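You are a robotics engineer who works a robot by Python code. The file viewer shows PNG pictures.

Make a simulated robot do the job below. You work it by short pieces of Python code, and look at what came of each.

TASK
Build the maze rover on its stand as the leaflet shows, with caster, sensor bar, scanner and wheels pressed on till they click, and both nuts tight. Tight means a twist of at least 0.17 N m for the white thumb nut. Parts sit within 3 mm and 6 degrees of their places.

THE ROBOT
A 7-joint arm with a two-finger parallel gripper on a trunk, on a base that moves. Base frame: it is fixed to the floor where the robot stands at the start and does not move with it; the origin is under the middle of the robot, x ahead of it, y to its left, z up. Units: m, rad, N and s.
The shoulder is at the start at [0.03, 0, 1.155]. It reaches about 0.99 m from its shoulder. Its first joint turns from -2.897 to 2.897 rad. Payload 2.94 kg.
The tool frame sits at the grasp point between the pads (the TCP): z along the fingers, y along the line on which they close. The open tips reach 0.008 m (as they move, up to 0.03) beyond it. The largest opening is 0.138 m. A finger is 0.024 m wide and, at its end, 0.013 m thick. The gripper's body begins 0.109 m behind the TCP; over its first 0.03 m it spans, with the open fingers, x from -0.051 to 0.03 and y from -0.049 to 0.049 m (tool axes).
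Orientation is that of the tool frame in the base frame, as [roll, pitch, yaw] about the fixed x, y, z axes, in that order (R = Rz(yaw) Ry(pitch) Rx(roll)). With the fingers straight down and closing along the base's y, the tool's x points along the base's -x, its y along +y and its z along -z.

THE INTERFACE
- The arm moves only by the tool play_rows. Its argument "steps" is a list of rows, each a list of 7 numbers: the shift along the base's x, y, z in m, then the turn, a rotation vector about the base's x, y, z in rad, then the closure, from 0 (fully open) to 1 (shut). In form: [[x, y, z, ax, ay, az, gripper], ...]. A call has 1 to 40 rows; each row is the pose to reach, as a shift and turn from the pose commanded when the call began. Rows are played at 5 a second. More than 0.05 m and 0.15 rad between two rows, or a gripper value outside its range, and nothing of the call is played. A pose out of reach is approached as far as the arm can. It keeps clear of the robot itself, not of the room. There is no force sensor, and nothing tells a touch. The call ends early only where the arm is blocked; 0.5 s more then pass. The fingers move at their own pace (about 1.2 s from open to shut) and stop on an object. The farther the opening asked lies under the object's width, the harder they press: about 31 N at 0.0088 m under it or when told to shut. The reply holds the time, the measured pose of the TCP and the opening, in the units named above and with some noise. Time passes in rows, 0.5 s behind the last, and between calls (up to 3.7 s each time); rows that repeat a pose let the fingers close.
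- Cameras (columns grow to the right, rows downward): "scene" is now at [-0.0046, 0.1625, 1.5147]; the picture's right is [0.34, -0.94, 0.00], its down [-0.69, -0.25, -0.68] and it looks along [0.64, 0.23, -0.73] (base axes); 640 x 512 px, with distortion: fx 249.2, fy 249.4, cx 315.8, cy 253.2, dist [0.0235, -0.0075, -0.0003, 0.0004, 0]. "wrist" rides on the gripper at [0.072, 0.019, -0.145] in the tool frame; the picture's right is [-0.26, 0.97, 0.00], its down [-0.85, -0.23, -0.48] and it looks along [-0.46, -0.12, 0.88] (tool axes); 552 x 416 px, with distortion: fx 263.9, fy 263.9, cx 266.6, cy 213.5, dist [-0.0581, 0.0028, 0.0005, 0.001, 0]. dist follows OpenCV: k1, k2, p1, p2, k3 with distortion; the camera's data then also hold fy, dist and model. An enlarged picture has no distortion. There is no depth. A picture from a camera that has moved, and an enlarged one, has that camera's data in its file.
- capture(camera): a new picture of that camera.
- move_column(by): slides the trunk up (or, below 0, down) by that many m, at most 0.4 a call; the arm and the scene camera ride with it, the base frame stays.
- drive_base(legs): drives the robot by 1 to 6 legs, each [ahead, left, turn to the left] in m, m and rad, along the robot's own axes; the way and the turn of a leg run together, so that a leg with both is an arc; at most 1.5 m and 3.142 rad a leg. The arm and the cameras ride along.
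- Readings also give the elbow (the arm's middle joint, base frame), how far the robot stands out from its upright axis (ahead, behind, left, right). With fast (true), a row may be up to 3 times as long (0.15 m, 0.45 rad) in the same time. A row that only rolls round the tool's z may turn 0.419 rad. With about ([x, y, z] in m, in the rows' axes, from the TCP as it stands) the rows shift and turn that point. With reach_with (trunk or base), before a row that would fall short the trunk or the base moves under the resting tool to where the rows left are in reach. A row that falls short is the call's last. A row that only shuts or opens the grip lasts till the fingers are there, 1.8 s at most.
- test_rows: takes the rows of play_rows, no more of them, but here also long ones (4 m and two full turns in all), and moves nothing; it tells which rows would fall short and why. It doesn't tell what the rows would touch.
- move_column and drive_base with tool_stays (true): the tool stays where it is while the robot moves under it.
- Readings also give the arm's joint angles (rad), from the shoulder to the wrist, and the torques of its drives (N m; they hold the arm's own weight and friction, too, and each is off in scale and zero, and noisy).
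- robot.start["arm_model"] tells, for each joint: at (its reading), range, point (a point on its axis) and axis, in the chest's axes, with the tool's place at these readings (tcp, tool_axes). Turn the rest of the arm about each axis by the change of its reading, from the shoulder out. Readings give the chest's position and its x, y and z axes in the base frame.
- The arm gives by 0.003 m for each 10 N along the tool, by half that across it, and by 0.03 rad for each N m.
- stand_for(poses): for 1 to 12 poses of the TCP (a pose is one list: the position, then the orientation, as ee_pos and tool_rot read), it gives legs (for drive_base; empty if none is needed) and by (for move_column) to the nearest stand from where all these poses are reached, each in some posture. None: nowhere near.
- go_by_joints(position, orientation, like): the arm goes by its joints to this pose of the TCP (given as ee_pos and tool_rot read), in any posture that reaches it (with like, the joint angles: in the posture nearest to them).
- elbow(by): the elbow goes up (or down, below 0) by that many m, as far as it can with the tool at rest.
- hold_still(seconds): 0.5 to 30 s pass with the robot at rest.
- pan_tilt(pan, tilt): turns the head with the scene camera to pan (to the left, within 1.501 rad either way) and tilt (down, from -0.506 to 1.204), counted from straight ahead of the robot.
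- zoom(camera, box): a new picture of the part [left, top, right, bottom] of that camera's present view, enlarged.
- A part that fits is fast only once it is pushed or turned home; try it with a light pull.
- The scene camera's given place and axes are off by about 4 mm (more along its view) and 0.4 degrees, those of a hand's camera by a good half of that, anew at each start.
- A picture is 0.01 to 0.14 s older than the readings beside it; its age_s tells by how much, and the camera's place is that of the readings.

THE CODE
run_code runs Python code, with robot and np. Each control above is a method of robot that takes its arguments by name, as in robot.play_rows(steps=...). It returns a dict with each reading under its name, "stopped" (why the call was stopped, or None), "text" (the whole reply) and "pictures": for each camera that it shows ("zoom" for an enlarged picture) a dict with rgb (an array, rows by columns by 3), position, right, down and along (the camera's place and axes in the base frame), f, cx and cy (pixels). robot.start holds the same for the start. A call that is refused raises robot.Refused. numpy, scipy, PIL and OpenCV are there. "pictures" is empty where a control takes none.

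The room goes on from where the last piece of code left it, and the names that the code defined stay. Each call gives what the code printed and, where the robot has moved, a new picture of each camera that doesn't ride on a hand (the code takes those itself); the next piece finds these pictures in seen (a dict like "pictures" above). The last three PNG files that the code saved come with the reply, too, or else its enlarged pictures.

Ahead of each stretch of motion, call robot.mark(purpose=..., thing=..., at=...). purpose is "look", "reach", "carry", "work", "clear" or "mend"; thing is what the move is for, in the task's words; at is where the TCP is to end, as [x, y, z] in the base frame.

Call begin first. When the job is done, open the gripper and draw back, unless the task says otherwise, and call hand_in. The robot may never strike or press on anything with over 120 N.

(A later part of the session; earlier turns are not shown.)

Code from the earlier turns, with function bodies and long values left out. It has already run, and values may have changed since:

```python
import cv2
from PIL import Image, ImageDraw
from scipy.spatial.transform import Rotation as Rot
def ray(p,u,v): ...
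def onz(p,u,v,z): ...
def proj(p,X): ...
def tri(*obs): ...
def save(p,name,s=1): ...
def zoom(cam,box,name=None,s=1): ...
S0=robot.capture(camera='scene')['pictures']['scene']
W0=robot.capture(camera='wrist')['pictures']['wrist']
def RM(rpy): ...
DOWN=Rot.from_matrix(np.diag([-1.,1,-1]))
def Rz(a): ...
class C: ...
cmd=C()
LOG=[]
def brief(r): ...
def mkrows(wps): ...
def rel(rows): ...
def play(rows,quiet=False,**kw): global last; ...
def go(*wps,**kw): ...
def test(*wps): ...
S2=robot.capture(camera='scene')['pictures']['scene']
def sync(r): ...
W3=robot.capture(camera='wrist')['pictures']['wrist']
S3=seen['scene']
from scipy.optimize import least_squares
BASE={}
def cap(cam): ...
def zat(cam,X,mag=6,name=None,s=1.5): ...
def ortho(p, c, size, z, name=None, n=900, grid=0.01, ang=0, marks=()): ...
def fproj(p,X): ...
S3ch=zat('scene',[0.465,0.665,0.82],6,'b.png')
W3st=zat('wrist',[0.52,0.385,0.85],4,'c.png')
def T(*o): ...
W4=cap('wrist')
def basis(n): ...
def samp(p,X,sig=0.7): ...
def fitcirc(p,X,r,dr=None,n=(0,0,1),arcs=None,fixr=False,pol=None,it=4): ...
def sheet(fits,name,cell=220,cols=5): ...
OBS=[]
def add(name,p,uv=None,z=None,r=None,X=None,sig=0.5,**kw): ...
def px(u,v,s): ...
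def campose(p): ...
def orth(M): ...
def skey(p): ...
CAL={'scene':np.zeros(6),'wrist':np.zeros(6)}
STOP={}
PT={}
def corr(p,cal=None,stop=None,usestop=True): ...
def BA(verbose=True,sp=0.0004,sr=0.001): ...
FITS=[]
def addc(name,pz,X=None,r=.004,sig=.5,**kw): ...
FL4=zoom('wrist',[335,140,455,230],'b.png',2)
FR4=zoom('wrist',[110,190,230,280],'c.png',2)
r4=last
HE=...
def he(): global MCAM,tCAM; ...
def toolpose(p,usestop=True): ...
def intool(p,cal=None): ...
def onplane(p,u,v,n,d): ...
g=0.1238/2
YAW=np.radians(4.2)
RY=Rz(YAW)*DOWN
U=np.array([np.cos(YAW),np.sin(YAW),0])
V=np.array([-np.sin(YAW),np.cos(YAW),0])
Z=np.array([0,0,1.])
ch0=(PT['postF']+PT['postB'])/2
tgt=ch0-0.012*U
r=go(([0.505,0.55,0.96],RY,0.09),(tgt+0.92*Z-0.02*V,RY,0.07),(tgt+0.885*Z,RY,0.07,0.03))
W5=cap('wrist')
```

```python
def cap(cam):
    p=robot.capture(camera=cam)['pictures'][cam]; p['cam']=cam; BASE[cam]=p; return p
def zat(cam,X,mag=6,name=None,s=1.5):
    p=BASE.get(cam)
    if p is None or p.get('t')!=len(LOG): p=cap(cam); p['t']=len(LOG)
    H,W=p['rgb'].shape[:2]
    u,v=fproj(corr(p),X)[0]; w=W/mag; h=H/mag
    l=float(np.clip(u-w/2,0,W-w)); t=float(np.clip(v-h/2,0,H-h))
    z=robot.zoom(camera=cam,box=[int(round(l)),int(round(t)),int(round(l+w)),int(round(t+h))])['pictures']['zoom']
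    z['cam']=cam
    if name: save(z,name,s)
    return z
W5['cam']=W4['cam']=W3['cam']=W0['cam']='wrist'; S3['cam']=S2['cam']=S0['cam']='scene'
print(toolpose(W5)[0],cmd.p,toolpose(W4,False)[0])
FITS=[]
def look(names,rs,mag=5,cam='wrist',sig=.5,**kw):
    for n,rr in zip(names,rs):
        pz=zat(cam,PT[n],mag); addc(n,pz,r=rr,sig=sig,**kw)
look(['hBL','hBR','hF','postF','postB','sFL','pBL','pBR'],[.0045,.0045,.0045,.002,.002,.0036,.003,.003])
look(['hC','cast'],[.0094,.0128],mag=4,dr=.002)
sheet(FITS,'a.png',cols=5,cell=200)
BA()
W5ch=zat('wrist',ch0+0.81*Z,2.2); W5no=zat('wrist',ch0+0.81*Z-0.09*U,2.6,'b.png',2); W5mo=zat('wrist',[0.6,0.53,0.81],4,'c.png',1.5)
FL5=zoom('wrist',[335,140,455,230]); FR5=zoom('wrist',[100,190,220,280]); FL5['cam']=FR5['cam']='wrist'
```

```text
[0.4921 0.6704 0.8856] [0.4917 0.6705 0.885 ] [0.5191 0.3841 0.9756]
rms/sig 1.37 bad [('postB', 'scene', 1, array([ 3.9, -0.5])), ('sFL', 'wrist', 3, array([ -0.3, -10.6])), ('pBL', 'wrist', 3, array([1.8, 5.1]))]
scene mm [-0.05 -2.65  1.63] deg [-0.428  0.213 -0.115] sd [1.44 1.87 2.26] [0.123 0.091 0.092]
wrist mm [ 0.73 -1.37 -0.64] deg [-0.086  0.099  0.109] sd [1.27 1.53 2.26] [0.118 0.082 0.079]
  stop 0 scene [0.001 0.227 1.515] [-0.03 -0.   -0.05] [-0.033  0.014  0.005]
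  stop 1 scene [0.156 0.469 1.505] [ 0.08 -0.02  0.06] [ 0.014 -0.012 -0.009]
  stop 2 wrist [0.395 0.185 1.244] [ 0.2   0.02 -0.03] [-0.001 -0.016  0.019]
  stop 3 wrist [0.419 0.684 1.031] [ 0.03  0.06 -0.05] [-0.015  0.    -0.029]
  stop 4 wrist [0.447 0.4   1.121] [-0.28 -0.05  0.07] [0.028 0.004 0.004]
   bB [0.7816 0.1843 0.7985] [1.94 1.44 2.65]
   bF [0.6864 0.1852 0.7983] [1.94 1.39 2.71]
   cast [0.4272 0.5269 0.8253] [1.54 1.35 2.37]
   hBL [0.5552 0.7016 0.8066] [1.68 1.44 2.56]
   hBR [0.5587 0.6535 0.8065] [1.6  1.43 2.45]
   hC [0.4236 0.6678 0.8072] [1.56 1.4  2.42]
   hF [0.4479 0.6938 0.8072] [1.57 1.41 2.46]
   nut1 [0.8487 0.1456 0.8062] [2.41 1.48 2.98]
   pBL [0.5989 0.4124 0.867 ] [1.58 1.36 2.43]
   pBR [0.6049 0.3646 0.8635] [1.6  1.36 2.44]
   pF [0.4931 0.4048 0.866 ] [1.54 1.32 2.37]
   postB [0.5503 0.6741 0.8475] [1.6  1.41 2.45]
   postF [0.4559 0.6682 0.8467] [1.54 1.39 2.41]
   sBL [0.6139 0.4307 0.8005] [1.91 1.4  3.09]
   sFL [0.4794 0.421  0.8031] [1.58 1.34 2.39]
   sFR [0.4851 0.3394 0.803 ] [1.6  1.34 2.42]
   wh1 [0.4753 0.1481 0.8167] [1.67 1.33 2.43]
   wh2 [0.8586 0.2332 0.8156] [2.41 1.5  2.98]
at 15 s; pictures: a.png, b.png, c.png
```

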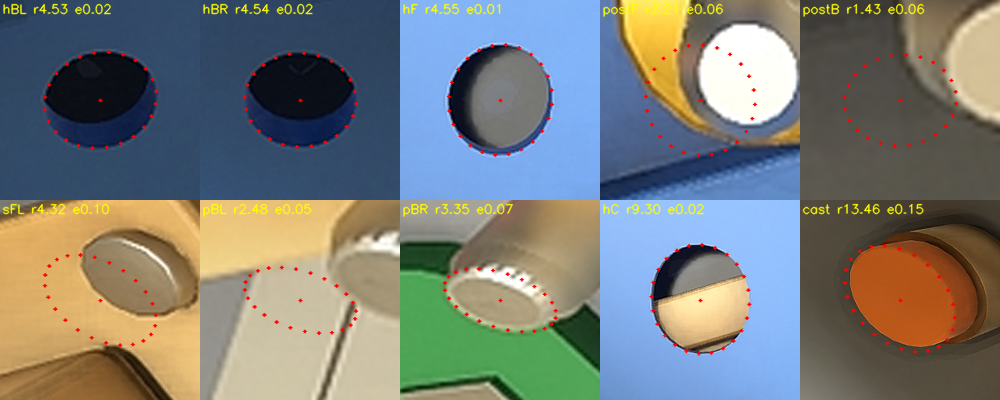

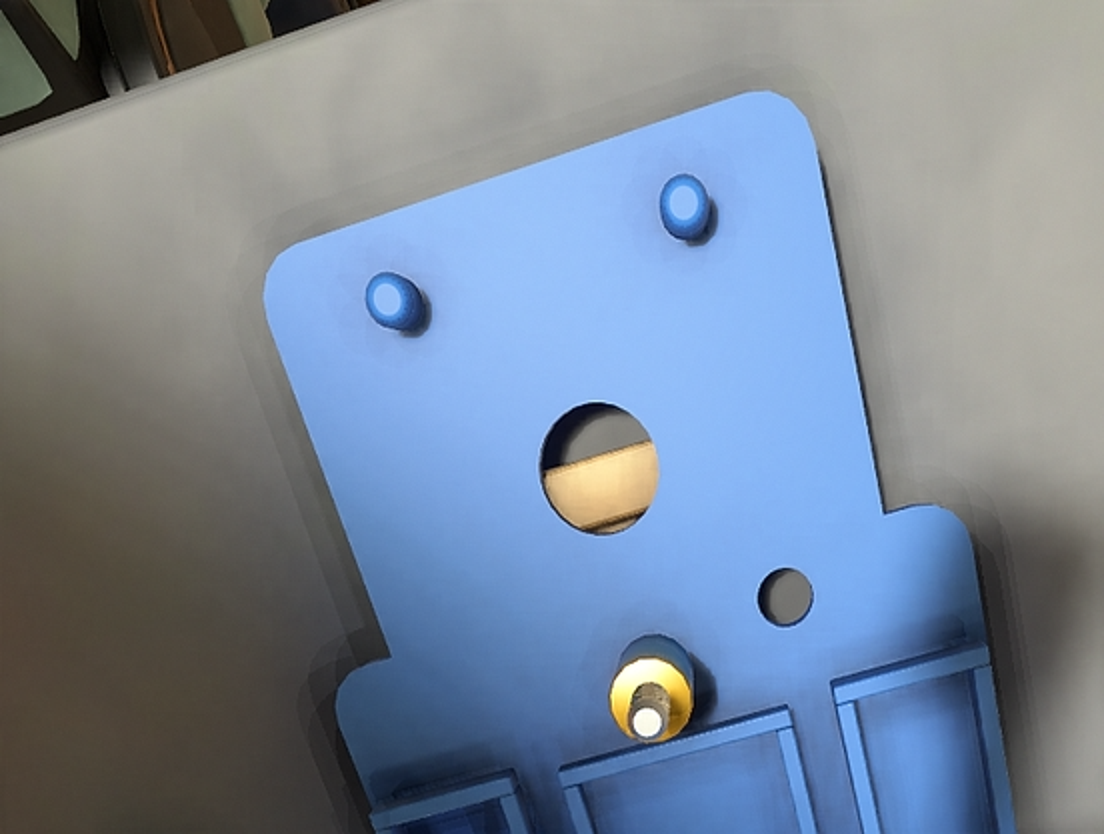

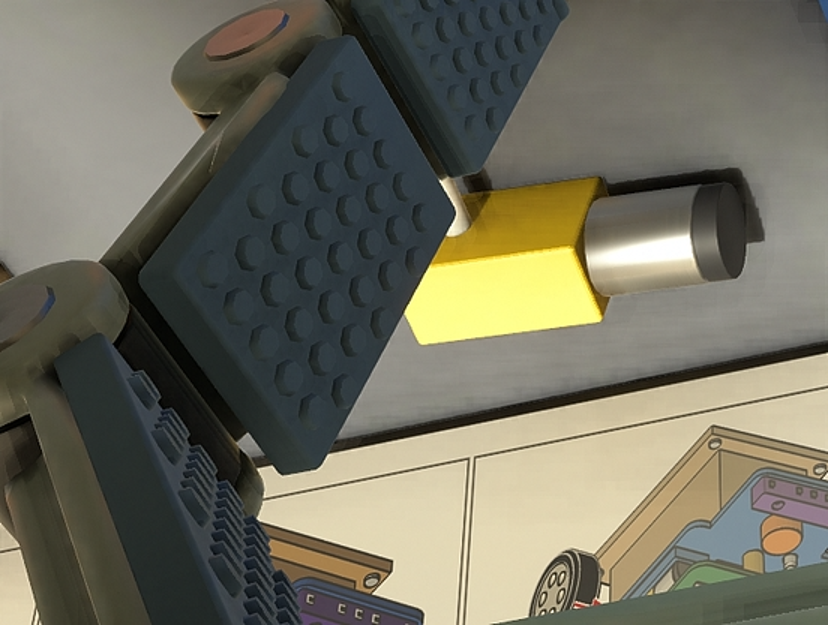

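```python
def coarse(p,X,r,sr=0.004,n=(0,0,1),pol=None,step=0.00025):
    a,b,n=basis(n); th=np.radians(np.arange(0,360,10.)); Uu=np.cos(th)[:,None]*a+np.sin(th)[:,None]*b
    o=np.arange(-sr,sr+1e-9,step); Cn=(np.array(X)+o[:,None,None]*a+o[None,:,None]*b).reshape(-1,1,3)
    d=max(0.0004,0.06*r)
    D=samp(p,Cn+Uu*(r+d))-samp(p,Cn+Uu*(r-d))
    g=np.linalg.norm(D,axis=2) if pol is None else np.clip(D@np.array(pol,float),0,None)
    return Cn[np.sqrt(g).mean(1).argmax(),0]
def addc(name,pz,X=None,r=.004,sig=.5,sr=0.003,keep=True,**kw):
    q=corr(pz); X=PT[name] if X is None else X
    if sr: X=coarse(q,X,r,sr,kw.get('n',(0,0,1)),kw.get('pol'))
    kw.setdefault('dr',max(0.0005,min(0.25*r,0.001)))
    f=fitcirc(q,X,r,**kw); FITS.append((name,f))
    if keep: OBS.append(dict(name=name,p=pz,uv=f['uv'],sig=sig))
    return f
bad=[o for o in OBS if skey(o['p'])==skey(W5) and o['name'] not in('hBL','hBR','hF','hC')]
OBS[:]=[o for o in OBS if not any(o is b for b in bad)]
BA(False)
FITS=[]
for o in bad:
    addc(o['name'],o['p'],r=dict(postF=.002,postB=.002,sFL=.0037,pBL=.003,pBR=.003,cast=.0128)[o['name']],sig=1)
for n,uv in (('pegL',(684,201)),('pegR',(386,297))):
    addc(n,W5no,onz(corr(W5no),*px(*uv,2),.815),r=.002,sr=.001)
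for n,uv in (('pegL',(398,621)),('pegR',(548,580))):
    addc(n,S3ch,onz(corr(S3ch),*px(*uv,1.5),.815),r=.002,sr=.001,sig=1)
sheet(FITS,'a.png',cols=5,cell=200)
BA()
```

```text
rms/sig 0.23 bad []
scene mm [-1.92 -0.94  1.39] deg [-0.263  0.269 -0.067] sd [1.55 1.82 2.3 ] [0.124 0.097 0.092]
wrist mm [ 1.15 -0.47 -1.57] deg [-0.067  0.154  0.096] sd [1.29 1.48 2.3 ] [0.119 0.091 0.082]
rms/sig 0.23 bad []
scene mm [-2.38 -0.75  1.16] deg [-0.236  0.296 -0.073] sd [1.46 1.79 2.29] [0.119 0.09  0.091]
wrist mm [ 1.26 -0.43 -1.82] deg [-0.093  0.136  0.109] sd [1.28 1.47 2.29] [0.116 0.082 0.078]
  stop 0 scene [0.001 0.227 1.515] [-0.13 -0.08  0.09] [-0.028  0.009 -0.013]
  stop 1 scene [0.156 0.469 1.505] [ 0.17  0.04 -0.1 ] [ 0.012 -0.011  0.006]
  stop 2 wrist [0.395 0.185 1.244] [ 0.13 -0.22  0.12] [-0.007 -0.008  0.004]
  stop 3 wrist [0.419 0.684 1.031] [ 0.02 -0.24  0.09] [-0.019 -0.01  -0.039]
  stop 4 wrist [0.447 0.4   1.121] [-0.19  0.56 -0.2 ] [0.043 0.005 0.031]
   bB [0.7841 0.1846 0.7979] [1.93 1.44 2.66]
   bF [0.6882 0.1856 0.7979] [1.91 1.39 2.71]
   cast [0.4272 0.5279 0.8265] [1.52 1.36 2.38]
   hBL [0.555  0.7018 0.8094] [1.66 1.46 2.56]
   hBR [0.5586 0.6539 0.8091] [1.58 1.44 2.46]
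   hC [0.424  0.6682 0.8093] [1.54 1.41 2.42]
   hF [0.4482 0.6941 0.8094] [1.55 1.43 2.46]
   nut1 [0.8506 0.1458 0.8065] [2.38 1.48 2.98]
   pBL [0.6011 0.4141 0.8658] [1.56 1.36 2.43]
   pBR [0.6051 0.3661 0.865 ] [1.58 1.36 2.45]
   pF [0.4939 0.4062 0.866 ] [1.52 1.33 2.38]
   pegL [0.3933 0.6879 0.8179] [1.54 1.42 2.56]
   pegR [0.3965 0.644  0.818 ] [1.53 1.4  2.52]
   postB [0.5518 0.6775 0.8468] [1.59 1.43 2.46]
   postF [0.456  0.6705 0.8469] [1.53 1.4  2.41]
   sBL [0.6137 0.4321 0.803 ] [1.87 1.4  3.04]
   sFL [0.48   0.4224 0.8028] [1.56 1.35 2.39]
   sFR [0.4859 0.3406 0.8029] [1.58 1.34 2.42]
   wh1 [0.4761 0.1486 0.8166] [1.65 1.33 2.44]
   wh2 [0.8603 0.2337 0.8161] [2.38 1.49 2.99]
at 15 s; pictures: a.png
```

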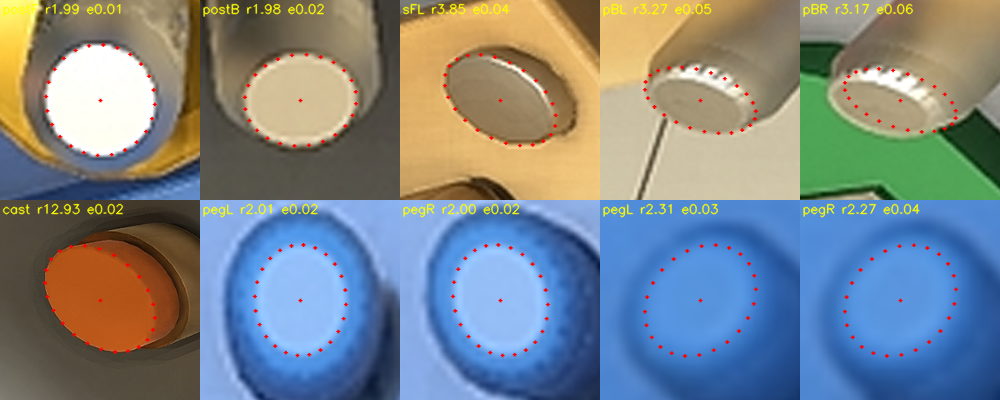

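```python
FING=[]
def capfit(pz,side,gap,uv=None,X=None):
    q=intool(pz)
    if X is None: X=onplane(q,*uv,[1,0,0],0.0135)
    X=coarse(q,X,0.0045,0.003,n=(1,0,0))
    f=fitcirc(q,X,0.0045,dr=0.001,n=(1,0,0)); FITS.append((side,f)); return f
FITS=[]
fl=capfit(FL4,'L',.1238,px(590,272,2)); fr=capfit(FR4,'R',.1238,px(236,399,2)); print(fl['X']*1e3,fr['X']*1e3)
fl5=capfit(FL5,'L',.1281,X=fl['X']+[0,.002,-.002]); fr5=capfit(FR5,'R',.1281,X=fr['X']+[0,-.002,-.002]); print(fl5['X']*1e3,fr5['X']*1e3)
f3=capfit(W3st,'L',.1377,px(397,562,1.5)); print(f3['X']*1e3)
sheet(FITS,'a.png',cols=5,cell=220)
for nm,uv in dict(tip_near=(168,178),tip_far=(201,470),top_near=(347,322),top_far=(372,655)).items():
    print('L',nm,onplane(intool(FL4),*px(*uv,2),[0,1,0],g)*1e3)
for nm,uv in dict(tip_near=(608,126),tip_far=(731,378),top_near=(440,345),top_far=(596,620)).items():
    print('R',nm,onplane(intool(FR4),*px(*uv,2),[0,1,0],-g)*1e3)
def orthoP(p,c,e1,e2,size,name=None,n=800,grid=0.005):
    # e1: image right, e2: image down
    c=np.array(c,float);e1=np.array(e1,float);e2=np.array(e2,float)
    s=(np.arange(n)-(n-1)/2)/n*size
    X=c+s[None,:,None]*e1+s[:,None,None]*e2
    uv=fproj(p,X.reshape(-1,3)).reshape(n,n,2).astype(np.float32)
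    I=Image.fromarray(cv2.remap(p['rgb'],uv[...,0],uv[...,1],cv2.INTER_CUBIC)); d=ImageDraw.Draw(I,'RGBA')
    kk=int(size/2/grid)
    for i in range(-kk,kk+1):
        q=(n-1)/2+i*grid/size*n; al=130 if i==0 else 60
        d.line([(0,q),(n,q)],fill=(255,255,0,al)); d.line([(q,0),(q,n)],fill=(255,255,0,al))
        d.text((2,q),'%g'%round(i*grid*1e3,1),fill=(255,0,0,255)); d.text((q+1,2),'%g'%round(i*grid*1e3,1),fill=(255,0,0,255))
    if name: I.save(name)
    return np.array(I)
Image.fromarray(np.hstack([orthoP(intool(FL5),[0,.1281/2,0],[1,0,0],[0,0,1],.06,n=600),orthoP(intool(FR5),[0,-.1281/2,0],[1,0,0],[0,0,1],.06,n=600)])).save('b.png')
```

```text
[ 13.5     75.4862 -19.5278] [ 13.5    -75.2691 -17.99  ]
[ 13.5     77.476  -21.2941] [ 13.5    -77.729  -20.3031]
[ 13.5     82.4244 -25.9782]
L tip_near [12.3222 61.9    16.0915]
L tip_far [-11.3069  61.9     16.2298]
L top_near [ 14.4334  61.9    -19.7101]
L top_far [ -8.2583  61.9    -19.453 ]
R tip_near [ 11.4511 -61.9     18.3552]
R tip_far [-12.6215 -61.9     18.3038]
R top_near [ 12.5138 -61.9    -15.9628]
R top_far [-11.0358 -61.9    -15.6113]
at 15 s; pictures: a.png, b.png
```

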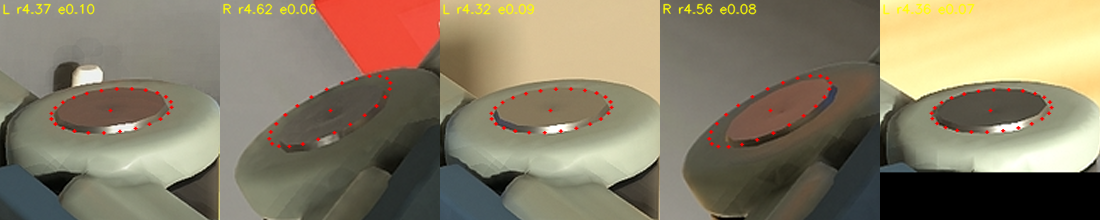

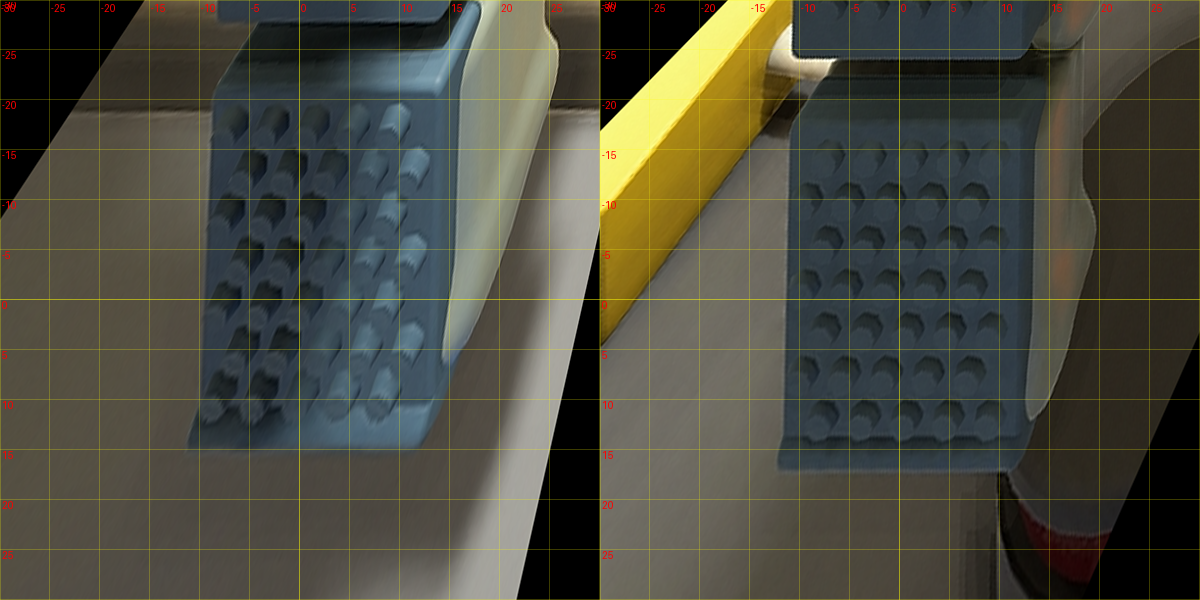

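```python
def G(gap): return float(np.clip(1-gap/0.1377,0,1))
def tipz(gap): y=gap/2+.0135-.033; return .030-.0665+np.sqrt(.0665**2-y*y)
ch0=(PT['postF']+PT['postB'])/2; ch0[2]=0
d=PT['postB']-PT['postF']; print('yaw posts',np.degrees(np.arctan2(d[1],d[0]))); d=PT['hBL']-PT['hF']; print('yaw holes',np.degrees(np.arctan2(d[1],d[0]))); d=PT['pBL']-PT['pF']; print('yaw pins',np.degrees(np.arctan2(d[1],d[0])))
CH={n:np.array([(PT[n]-ch0)@U,(PT[n]-ch0)@V,PT[n][2]-0.8093]) for n in ('hBL','hBR','hF','hC','postF','postB','pegL','pegR')}
for n in CH: print(n,CH[n]*1e3)
tgt=ch0-0.012*U
r=go((tgt+0.845*Z,RY,0.08,0.03),(tgt+0.8205*Z,RY,0.09,0.015),(None,None,G(0.116)),(None,None,G(0.100)),(None,None,None))
W6=cap('wrist'); save(W6,'w.png',2); print(toolpose(W6)[0]-cmd.p)
```

```text
yaw posts 4.16831364304472
yaw holes 4.165248626683975
yaw pins 4.251912830697838
hBL [52.9478 24.044   0.0869]
hBR [ 53.018  -24.0189  -0.1513]
hF [-54.0986  24.1089   0.1162]
hC [-80.1216   0.0906   0.0427]
postF [-48.0461   0.0266  37.5719]
postB [48.0461 -0.0266 37.529 ]
pegL [-109.2694   22.0212    8.6492]
pegR [-109.2861  -22.002     8.659 ]
t 17.4 pos [0.4916, 0.6734, 0.8213] err mm [-0.4  0.3  0.8] rot err deg [-0.21 -0.02  0.07] gap 0.1095 stopped None
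   q [-0.826, 0.735, 0.003, 1.988, -0.01, 0.422, 0.763] tau [-0.75, -17.28, -0.12, -4.14, -0.01, -0.05, 0.02]
   extra {"joints allow a turn about the tool's z of": [3.142, -4.712]}
[0.0011 0.0001 0.0015]
at 17 s; pictures: scene, w.png
```

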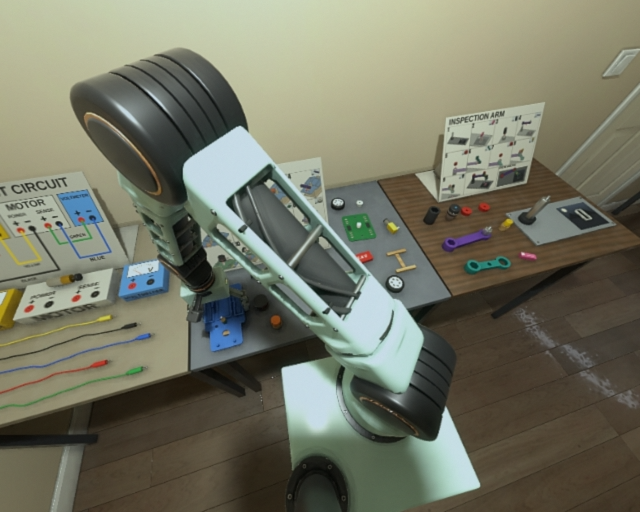

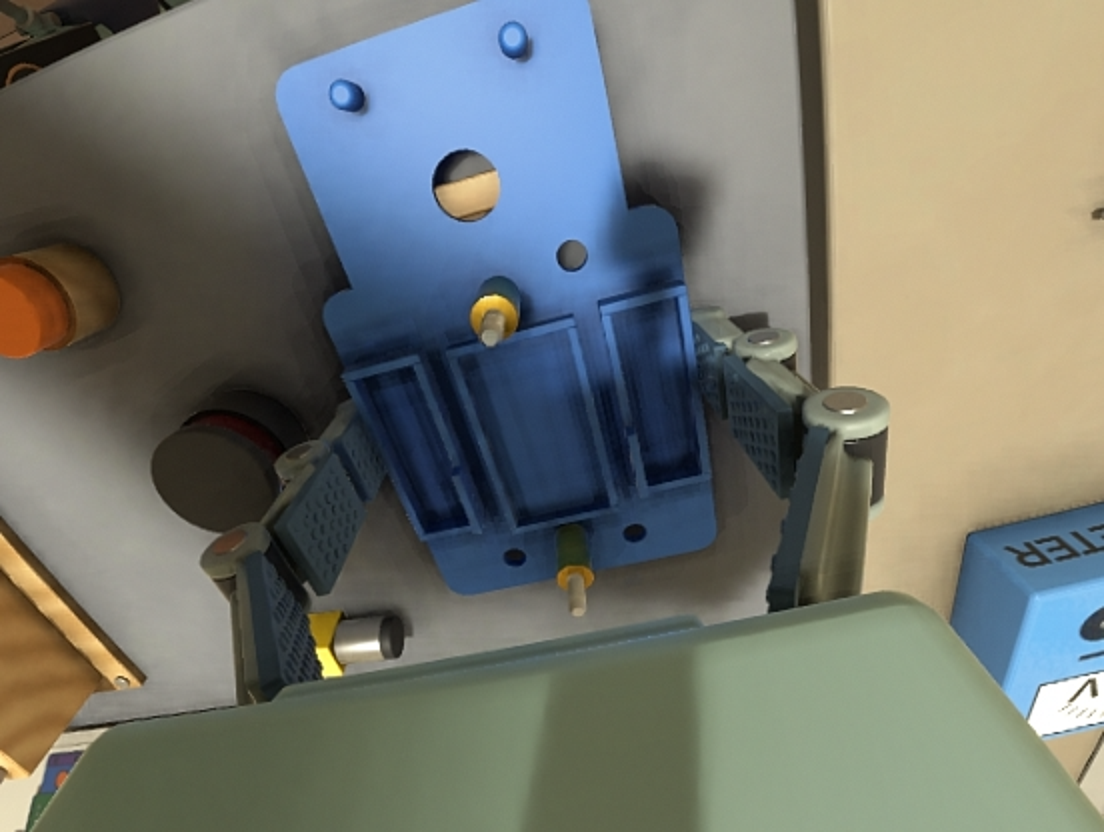

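```python
CH=dict(hBL=[.053,.024,0],hBR=[.053,-.024,0],hF=[-.054,.024,0],hC=[-.080,0,0],postF=[-.048,0,.0375],postB=[.048,0,.0375],pegL=[-.1092,.022,.0087],pegR=[-.1092,-.022,.0087])
CH={k_:np.array(v) for k_,v in CH.items()}
CHR=dict(hBL=.0045,hBR=.0045,hF=.0045,hC=.0093,postF=.002,postB=.002,pegL=.002,pegR=.002)
st0=np.mean([PT[a]-CH[b][0]*U-CH[b][1]*V for a,b in (('pF','hF'),('pBL','hBL'),('pBR','hBR'))],0); st0[2]=0; print(st0)
robot.mark(purpose='carry',thing='chassis',at=list(st0-0.012*U+0.871*Z))
r=go((tgt+0.84*Z,None,None,0.02),(tgt+0.885*Z-0.01*V,None,None),(tgt+0.915*Z-0.05*V,None,None),(st0-0.012*U+0.91*Z+0.04*V,None,None),(st0-0.012*U+0.892*Z,None,None,0.025))
W7=cap('wrist'); save(W7,'w.png',2); tp,tR=toolpose(W7); print(tp-cmd.p)
def pnp(obs,model,t0,R0,prior=None):
    def f(x):
        R=Rot.from_rotvec(x[3:])*R0
        e=[(fproj(q,t0+x[:3]+R.apply(model[n]))[0]-uv)/q['f']*1500 for n,q,uv in obs]
        if prior is not None: e.append(x/np.array(prior))
        return np.concatenate(e)
    s=least_squares(f,np.zeros(6),x_scale=1e-3,loss='soft_l1')
    print('pnp rms px',np.sqrt(np.mean(s.fun[:2*len(obs)]**2)).round(2))
    return t0+s.x[:3],Rot.from_rotvec(s.x[3:])*R0
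def measure(model,radii,t0,R0,names=None,prior=None,mag=5,sr=0.003):
    obs=[]
    for n in names or model:
        X=t0+R0.apply(model[n]); pz=zat('wrist',X,mag if radii[n]<.008 else 3)
        f=addc(n,pz,X,r=radii[n],keep=False,n=R0.apply([0,0,1]),sr=sr); obs.append((n,corr(pz),f['uv']))
    return pnp(obs,model,t0,R0,prior)+(obs,)
FITS=[]
t0=tp+0.011*U-0.0127*Z
ct,cR,o7=measure(CH,CHR,t0,Rz(YAW))
sheet(FITS,'a.png',cols=4,cell=200)
print('chassis',ct,np.degrees(cR.as_euler('xyz')),'off to stand',(ct-st0)@U,(ct-st0)@V)
```

```text
[0.55   0.3862 0.    ]
t 20.3 pos [0.5368, 0.3865, 0.8917] err mm [-1.2  1.2 -0.3] rot err deg [-0.09 -0.01  0.07] gap 0.1095 stopped None
   q [-0.127, 0.408, -0.023, 2.325, 0.017, 0.408, 0.017] tau [-0.44, -12.88, -0.34, -4.32, -0.08, 0.14, -0.04]
   extra {"joints allow a turn about the tool's z of": [4.014, -4.014]}
[-0.0015  0.0012  0.0007]
pnp rms px 2.5
chassis [0.5489 0.3877 0.8807] [0.1385 0.2325 4.132 ] off to stand -0.0009448560948832278 0.0015554540078503481
at 20 s; pictures: scene, w.png, a.png
```

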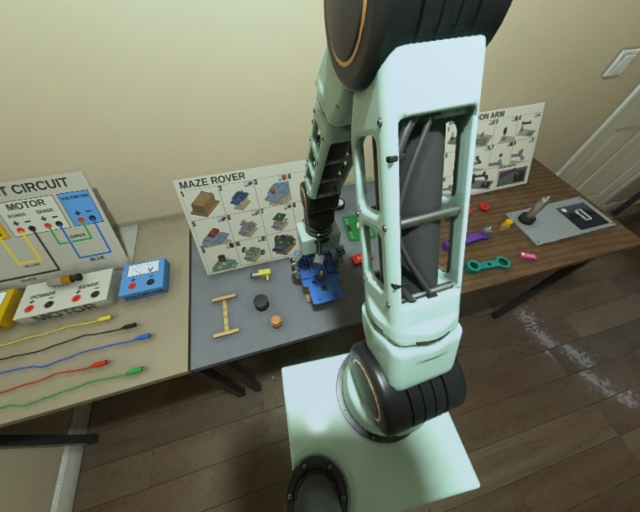

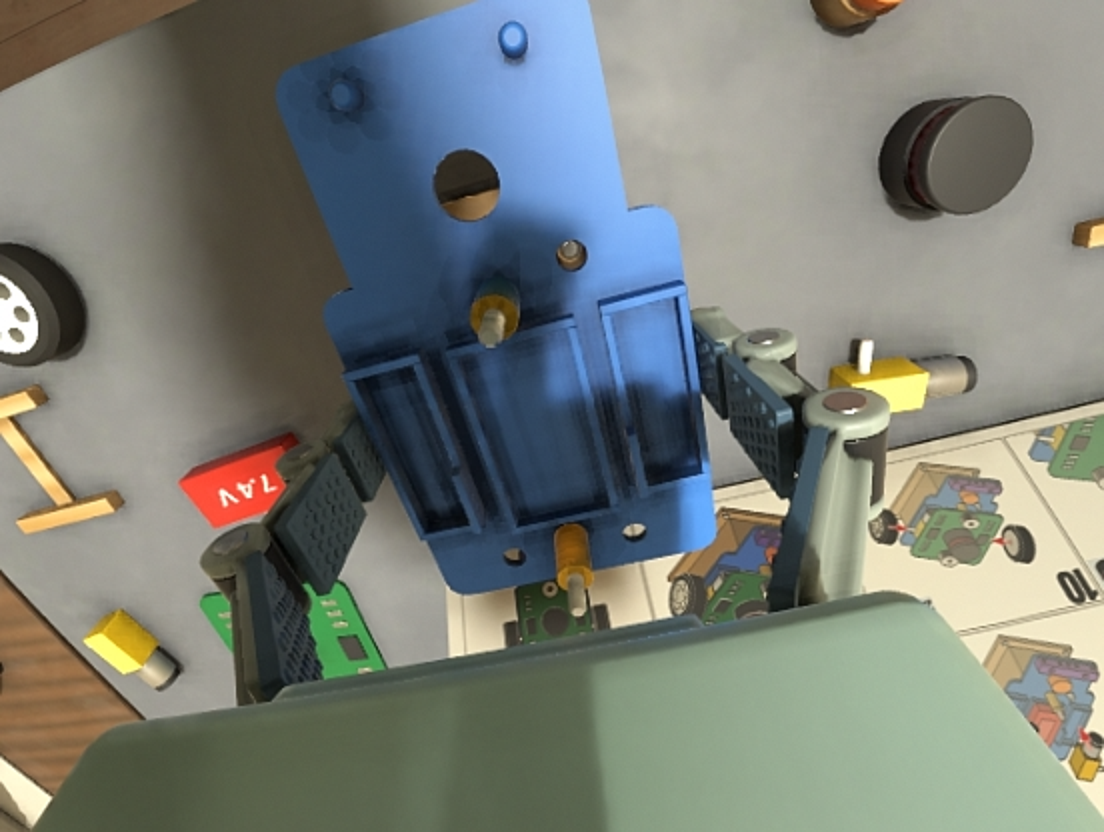

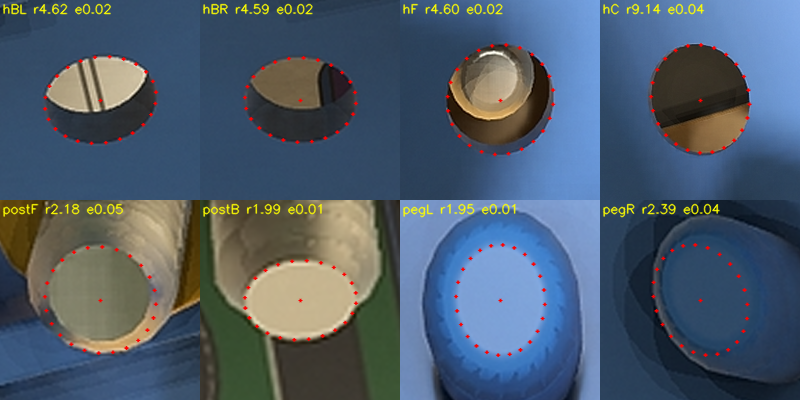

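```python
FITS=[]
pz=zat('wrist',PT['pF'],6); f=addc('pF',pz,r=.003,keep=False,sr=.002); print('pin seen',f['X'],'known',PT['pF'])
inT=tR.inv().apply(ct-tp); inR=tR.inv()*cR; print('in tool',inT,np.degrees(inR.as_euler('xyz')))
dxy=(st0-ct)*[1,1,0]
r=go((cmd.p+dxy-0.0085*Z,Rz(np.radians(0.1))*cmd.R,None,0.005))
W8=cap('wrist'); tp,tR=toolpose(W8); print(tp-cmd.p)
ct=tp+tR.apply(inT); cR=tR*inR
print('chassis',ct,np.degrees(cR.as_euler('xyz')),'off to stand',(ct-st0)@U,(ct-st0)@V)
pz=zat('wrist',PT['pF'],6,'b.png'); f=addc('pF',pz,r=.003,keep=False,sr=.002); f2=addc('hF',pz,ct+cR.apply(CH['hF']),r=.0045,keep=False,sr=.001); print('pin',f['X'],'hole',f2['X'])
pz=zat('wrist',(PT['pBL']+PT['pBR'])/2,4,'c.png')
sheet(FITS,'a.png',cols=4,cell=250)
```

```text
pin seen [0.4945 0.4072 0.866 ] known [0.4939 0.4062 0.866 ]
in tool [-0.0125  0.0003  0.012 ] [-179.8047   -0.2017 -179.8411]
t 21.0 pos [0.5389, 0.3849, 0.8832] err mm [-0.2  1.1 -0.3] rot err deg [-0.21  0.1  -0.03] gap 0.1095 stopped None
   q [-0.124, 0.435, -0.023, 2.32, 0.017, 0.387, 0.014] tau [-0.97, -13.97, -0.42, -3.8, -0.14, -0.01, 0.06]
   extra {"joints allow a turn about the tool's z of": [4.014, -4.014]}
[-0.0003  0.0002  0.0012]
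chassis [0.5512 0.3852 0.8727] [0.1007 0.2921 4.1131] off to stand 0.0011105075345063142 -0.0010450287645894063
pin [0.4951 0.4058 0.866 ] hole [0.4955 0.4053 0.873 ]
at 21 s; pictures: scene, b.png, c.png, a.png
```

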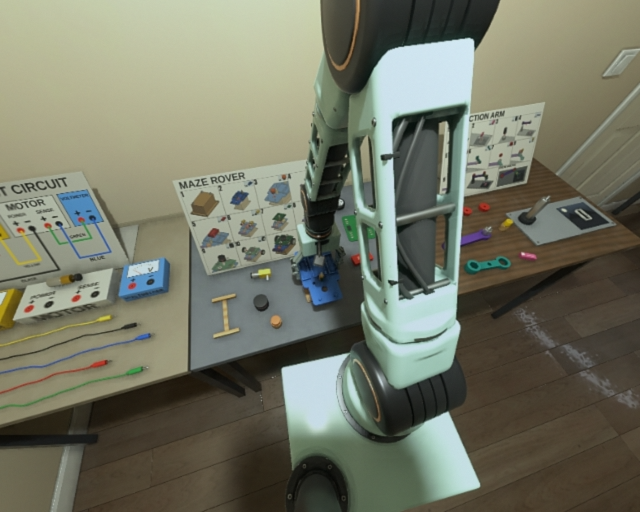

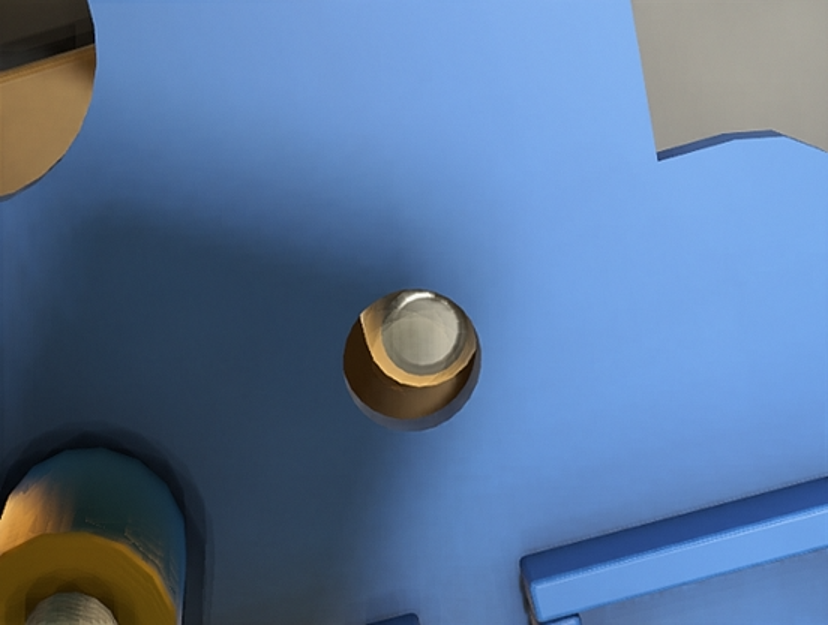

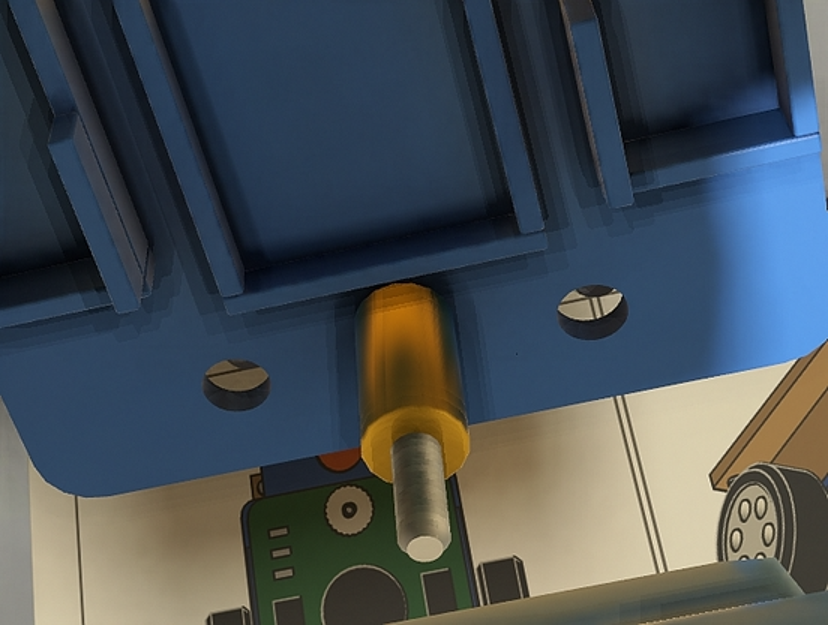

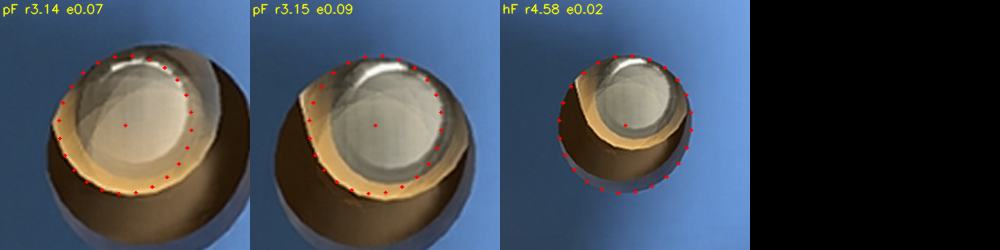

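```python
p0=cmd.p+np.array([-0.0007,0.0011,0])
r=go((p0-0.0015*Z,None,None),(p0-0.0135*Z,None,None,0.004))
W9=cap('wrist'); save(W9,'w.png',2); tp,tR=toolpose(W9); print(tp-cmd.p)
FITS=[]
ct,cR,o9=measure(CH,CHR,tp+tR.apply(inT),tR*inR,names=['hC','postF','postB','pegL','pegR','hF','hBL','hBR'],sr=0.001)
print('chassis',ct,np.degrees(cR.as_euler('xyz')),'in tool',tR.inv().apply(ct-tp))
sheet(FITS,'a.png',cols=4,cell=250)
```

```text
t 22.1 pos [0.5378, 0.3845, 0.8713] err mm [-0.6 -0.4  1.3] rot err deg [-0.21 -0.02 -0.14] gap 0.1095 stopped None
   q [-0.127, 0.471, -0.021, 2.32, 0.019, 0.351, 0.017] tau [-0.52, -12.76, -0.21, -3.77, 0.01, -0.07, -0.01]
   extra {"joints allow a turn about the tool's z of": [4.014, -4.189]}
[-0.0012  0.0014  0.0006]
pnp rms px 2.56
chassis [0.5494 0.3875 0.858 ] [0.0533 0.6687 4.1926] in tool [-0.0123  0.0003  0.0126]
at 22 s; pictures: scene, w.png, a.png
```

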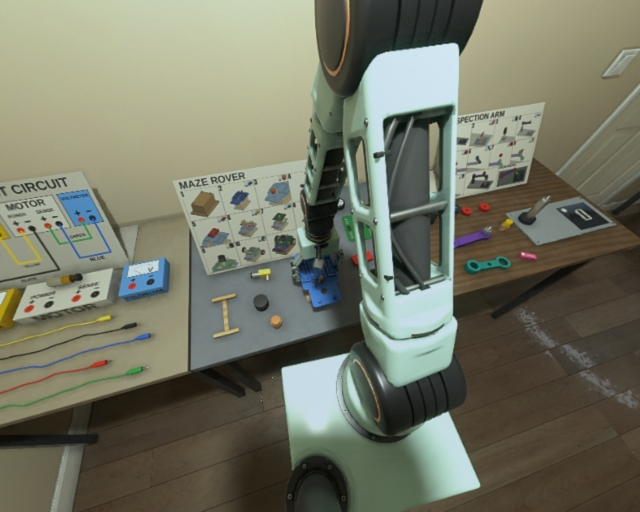

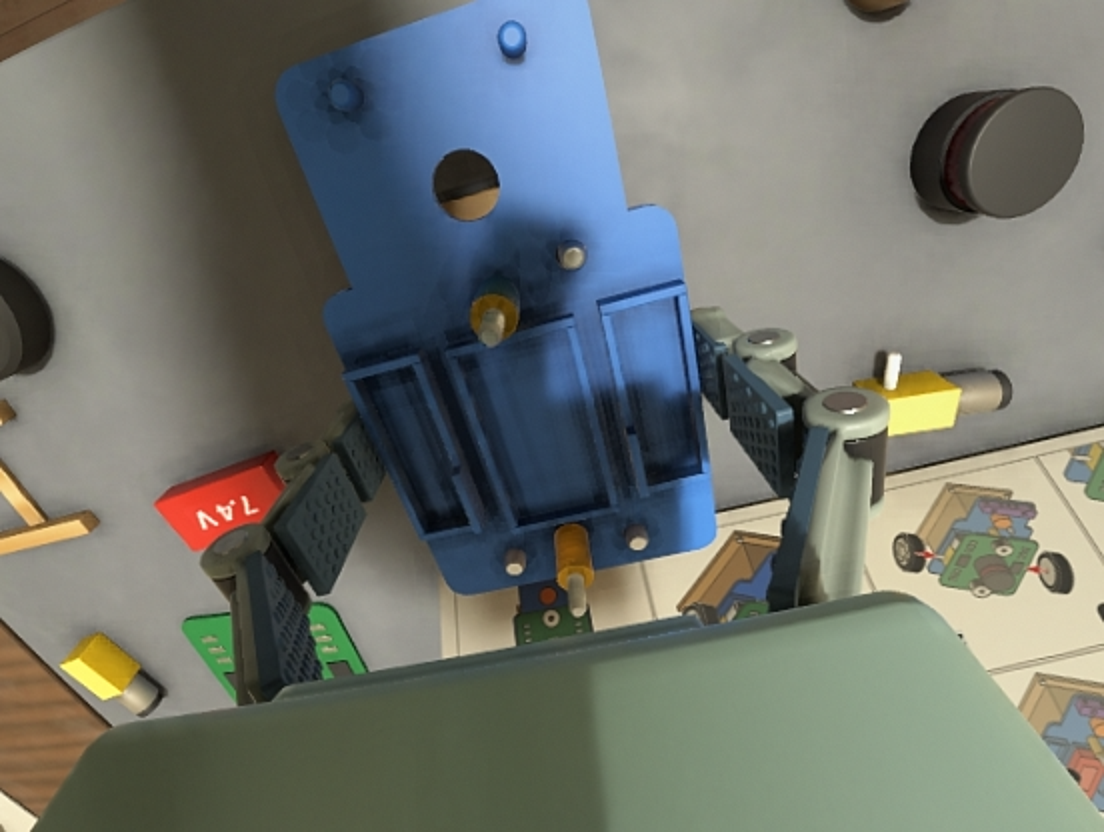

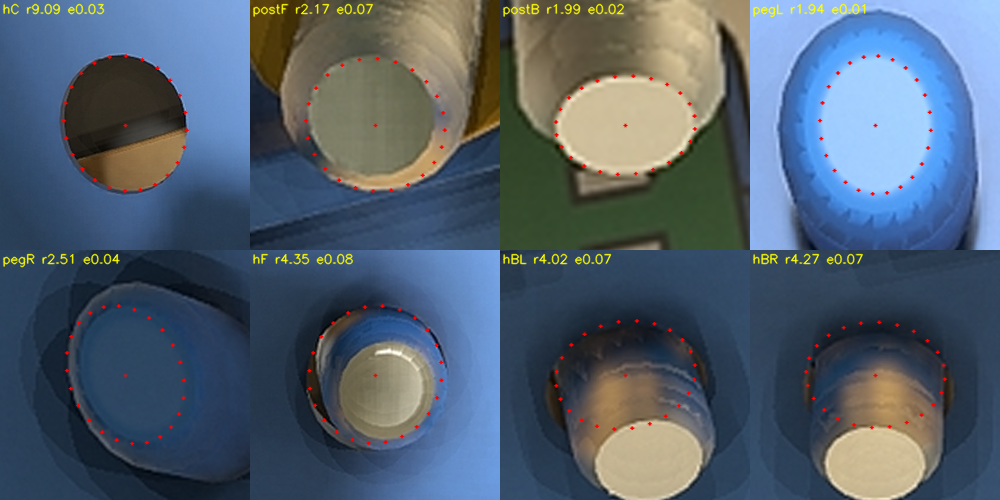

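```python
robot.mark(purpose='clear',thing='chassis',at=list(cmd.p+0.06*Z))
p0=cmd.p.copy()
r=go((p0-0.0007*Z,None,None),(None,None,G(0.124)),(p0+0.02*Z,None,None,0.02),(p0+0.065*Z-0.03*U+0.005*V,None,None))
W10=cap('wrist'); save(W10,'w.png',2)
FITS=[]
Rch=Rz(YAW); c0=st0+0.8585*Z
for n in ('hC','postF','postB','pegL','pegR'):
    X=c0+Rch.apply(CH[n]); addc('c_'+n,zat('wrist',X,5 if n!='hC' else 4),X,r=CHR[n],sr=.002)
    pz=zat('scene',X,6); 
    if n in('hC','pegL','pegR'): addc('c_'+n,pz,X,r=CHR[n],sr=.002,sig=1)
look(['pF','pBL','pBR'],[.0028,.003,.003],sr=.002,sig=1); look(['cast'],[.0129],mag=4)
look(['wh1'],[.0196],mag=4)
sheet(FITS,'a.png',cols=7,cell=170)
W10ch=zat('wrist',c0,2.2); W10c=zat('wrist',PT['cast']-0.01*Z,5,'b.png')
```

```text
t 24.0 pos [0.5084, 0.3882, 0.9361] err mm [0.3 0.5 1.1] rot err deg [-0.2  -0.07 -0.03] gap 0.1236 stopped None
   q [-0.154, 0.23, -0.028, 2.405, 0.005, 0.503, 0.047] tau [-0.38, -10.31, -0.36, -4.61, 0.03, 0.13, -0.07]
   extra {"joints allow a turn about the tool's z of": [4.014, -4.189]}
at 24 s; pictures: scene, w.png, a.png, b.png
```

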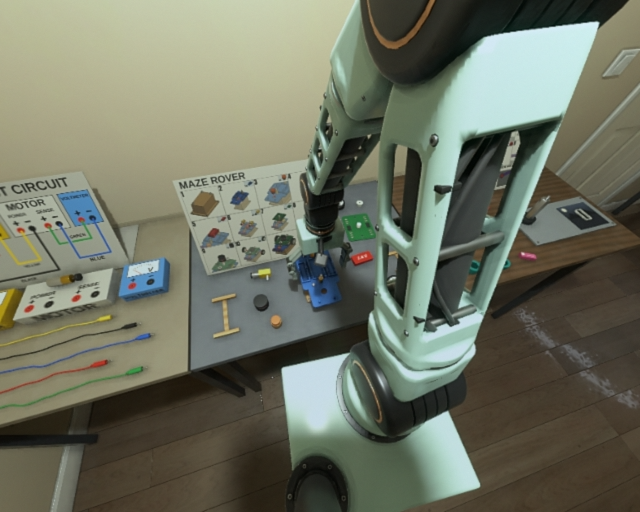

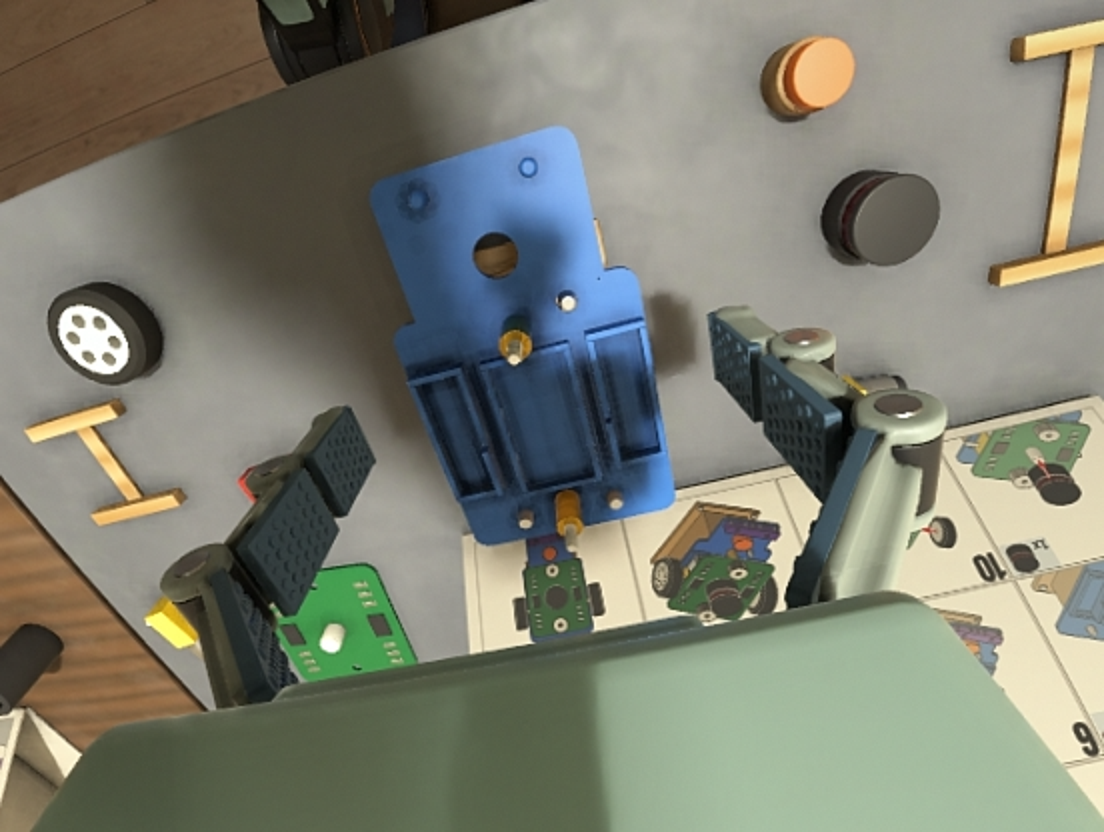

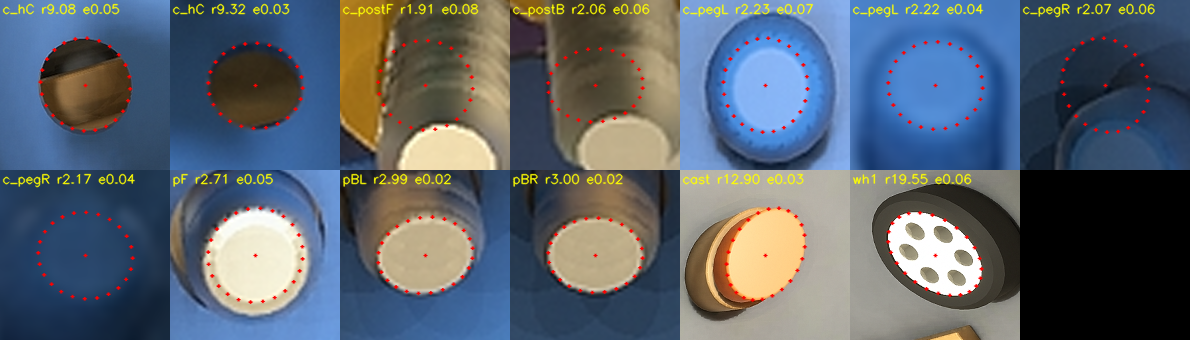

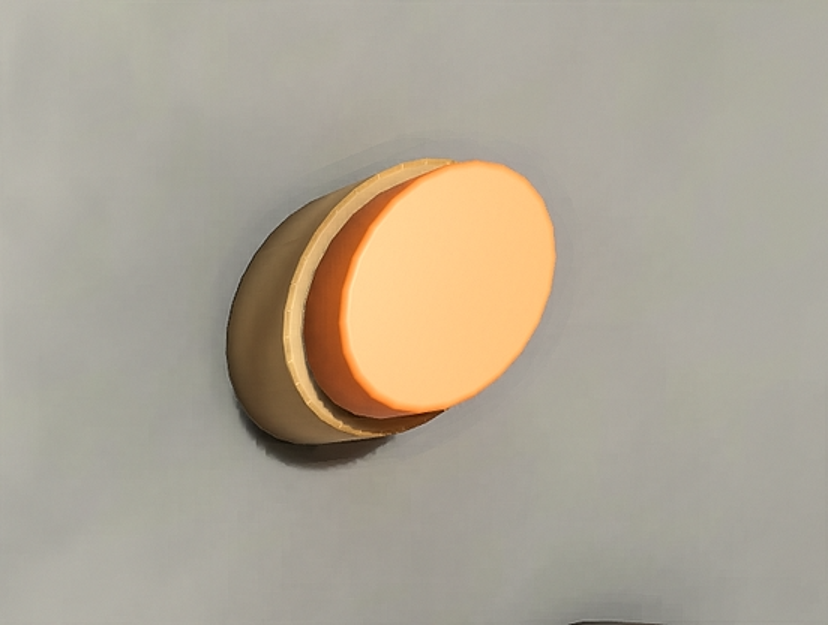

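```python
for n,f in FITS: print(n,f['p']['cam'],f['X'], np.round((f['X']-(PT[n] if n in PT else c0+Rch.apply(CH[n[2:]])))*1e3,2))
bad=[o for o in OBS if skey(o['p'])==skey(W10) and o['name'] in('c_postF','c_postB','c_pegR')]
OBS[:]=[o for o in OBS if not any(o is b for b in bad)]
FITS=[]
for o in bad:
    X=c0+Rch.apply(CH[o['name'][2:]])+[0.003,0,0]
    f=addc(o['name'],o['p'],X,r=.002,sr=.002); print(o['name'],np.round((f['X']-X+[.003,0,0])*1e3,2))
sheet(FITS,'a.png',cols=4,cell=250)
print(toolpose(W10)[0]-cmd.p, np.degrees((toolpose(W10)[1]*cmd.R.inv()).as_rotvec()))
BA()
```

```text
c_hC wrist [0.4726 0.3816 0.8585] [2.43 1.26 0.  ]
c_hC scene [0.4708 0.38   0.8585] [ 0.59 -0.33  0.  ]
c_postF wrist [0.5015 0.3836 0.896 ] [-0.59  0.96  0.  ]
c_postB wrist [0.5973 0.3903 0.896 ] [-0.55  0.62  0.  ]
c_pegL wrist [0.4422 0.4011 0.8672] [2.67 0.91 0.  ]
c_pegL scene [0.44   0.3997 0.8672] [ 0.52 -0.42  0.  ]
c_pegR wrist [0.4418 0.3576 0.8672] [-0.96  1.31  0.  ]
c_pegR scene [0.4433 0.3557 0.8672] [ 0.63 -0.59  0.  ]
pF wrist [0.4961 0.4077 0.866 ] [2.27 1.51 0.  ]
pBL wrist [0.6033 0.4155 0.8658] [2.25 1.38 0.  ]
pBR wrist [0.6076 0.3675 0.865 ] [2.41 1.4  0.  ]
cast wrist [0.4293 0.5292 0.8265] [2.03 1.3  0.  ]
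wh1 wrist [0.4787 0.1498 0.8166] [2.59 1.2  0.  ]
c_postF [3.17 1.08 0.  ]
c_postB [3.35 1.27 0.  ]
c_pegR [2.9  0.67 0.  ]
[0.0013 0.0012 0.0013] [-0.122  -0.1161  0.0641]
rms/sig 0.23 bad []
scene mm [-2.72 -0.22  0.86] deg [-0.161  0.28  -0.113] sd [1.45 1.78 2.29] [0.118 0.09  0.092]
wrist mm [ 1.04 -0.71 -2.49] deg [-0.148  0.18   0.091] sd [1.25 1.45 2.31] [0.117 0.082 0.079]
  stop 0 scene [0.001 0.227 1.515] [-0.09 -0.08  0.07] [-0.037  0.004 -0.017]
  stop 1 scene [0.156 0.469 1.505] [ 0.12  0.04 -0.09] [ 0.016 -0.011  0.006]
  stop 2 scene [0.156 0.469 1.505] [0.01 0.02 0.  ] [ 0.006 -0.003  0.004]
  stop 3 wrist [0.395 0.185 1.244] [ 0.41 -0.06  0.09] [ 0.01  -0.036  0.011]
  stop 4 wrist [0.419 0.684 1.031] [ 0.25 -0.04  0.18] [-0.009 -0.029 -0.013]
  stop 5 wrist [0.436 0.403 1.081] [-1.32 -0.7  -0.06] [-0.027  0.072 -0.049]
  stop 6 wrist [0.447 0.4   1.121] [ 0.15  0.96 -0.19] [ 0.043 -0.021  0.051]
   bB [0.7847 0.1853 0.7986] [1.83 1.42 2.68]
   bF [0.6887 0.1862 0.7986] [1.82 1.36 2.73]
   c_hC [0.4704 0.3809 0.8606] [1.65 1.41 4.41]
   c_pegL [0.4402 0.4002 0.868 ] [1.45 1.3  3.61]
   c_pegR [0.4436 0.3562 0.8679] [1.47 1.51 3.69]
   cast [0.4273 0.5282 0.8272] [1.46 1.33 2.4 ]
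   hBL [0.5548 0.7022 0.8102] [1.6  1.42 2.59]
   hBR [0.5584 0.6543 0.81  ] [1.52 1.4  2.48]
   hC [0.424  0.6684 0.8101] [1.48 1.38 2.44]
   hF [0.4481 0.6943 0.8102] [1.49 1.39 2.48]
   nut1 [0.8512 0.1465 0.8074] [2.28 1.46 3.  ]
   pBL [0.6012 0.4147 0.8666] [1.49 1.33 2.46]
   pBR [0.6053 0.3666 0.8657] [1.51 1.33 2.48]
   pF [0.4941 0.4067 0.8665] [1.45 1.3  2.41]
   pegL [0.3933 0.6881 0.8187] [1.48 1.38 2.58]
   pegR [0.3965 0.6442 0.8187] [1.47 1.37 2.54]
   postB [0.5516 0.6778 0.8477] [1.53 1.4  2.49]
   postF [0.4559 0.6707 0.8476] [1.47 1.37 2.44]
   sBL [0.6138 0.4326 0.8039] [1.81 1.37 3.06]
   sFL [0.4802 0.4229 0.8035] [1.48 1.32 2.42]
   sFR [0.4861 0.341  0.8034] [1.51 1.32 2.44]
   wh1 [0.4766 0.149  0.817 ] [1.56 1.31 2.44]
   wh2 [0.8607 0.2344 0.8171] [2.29 1.47 3.01]
at 24 s; pictures: a.png
```

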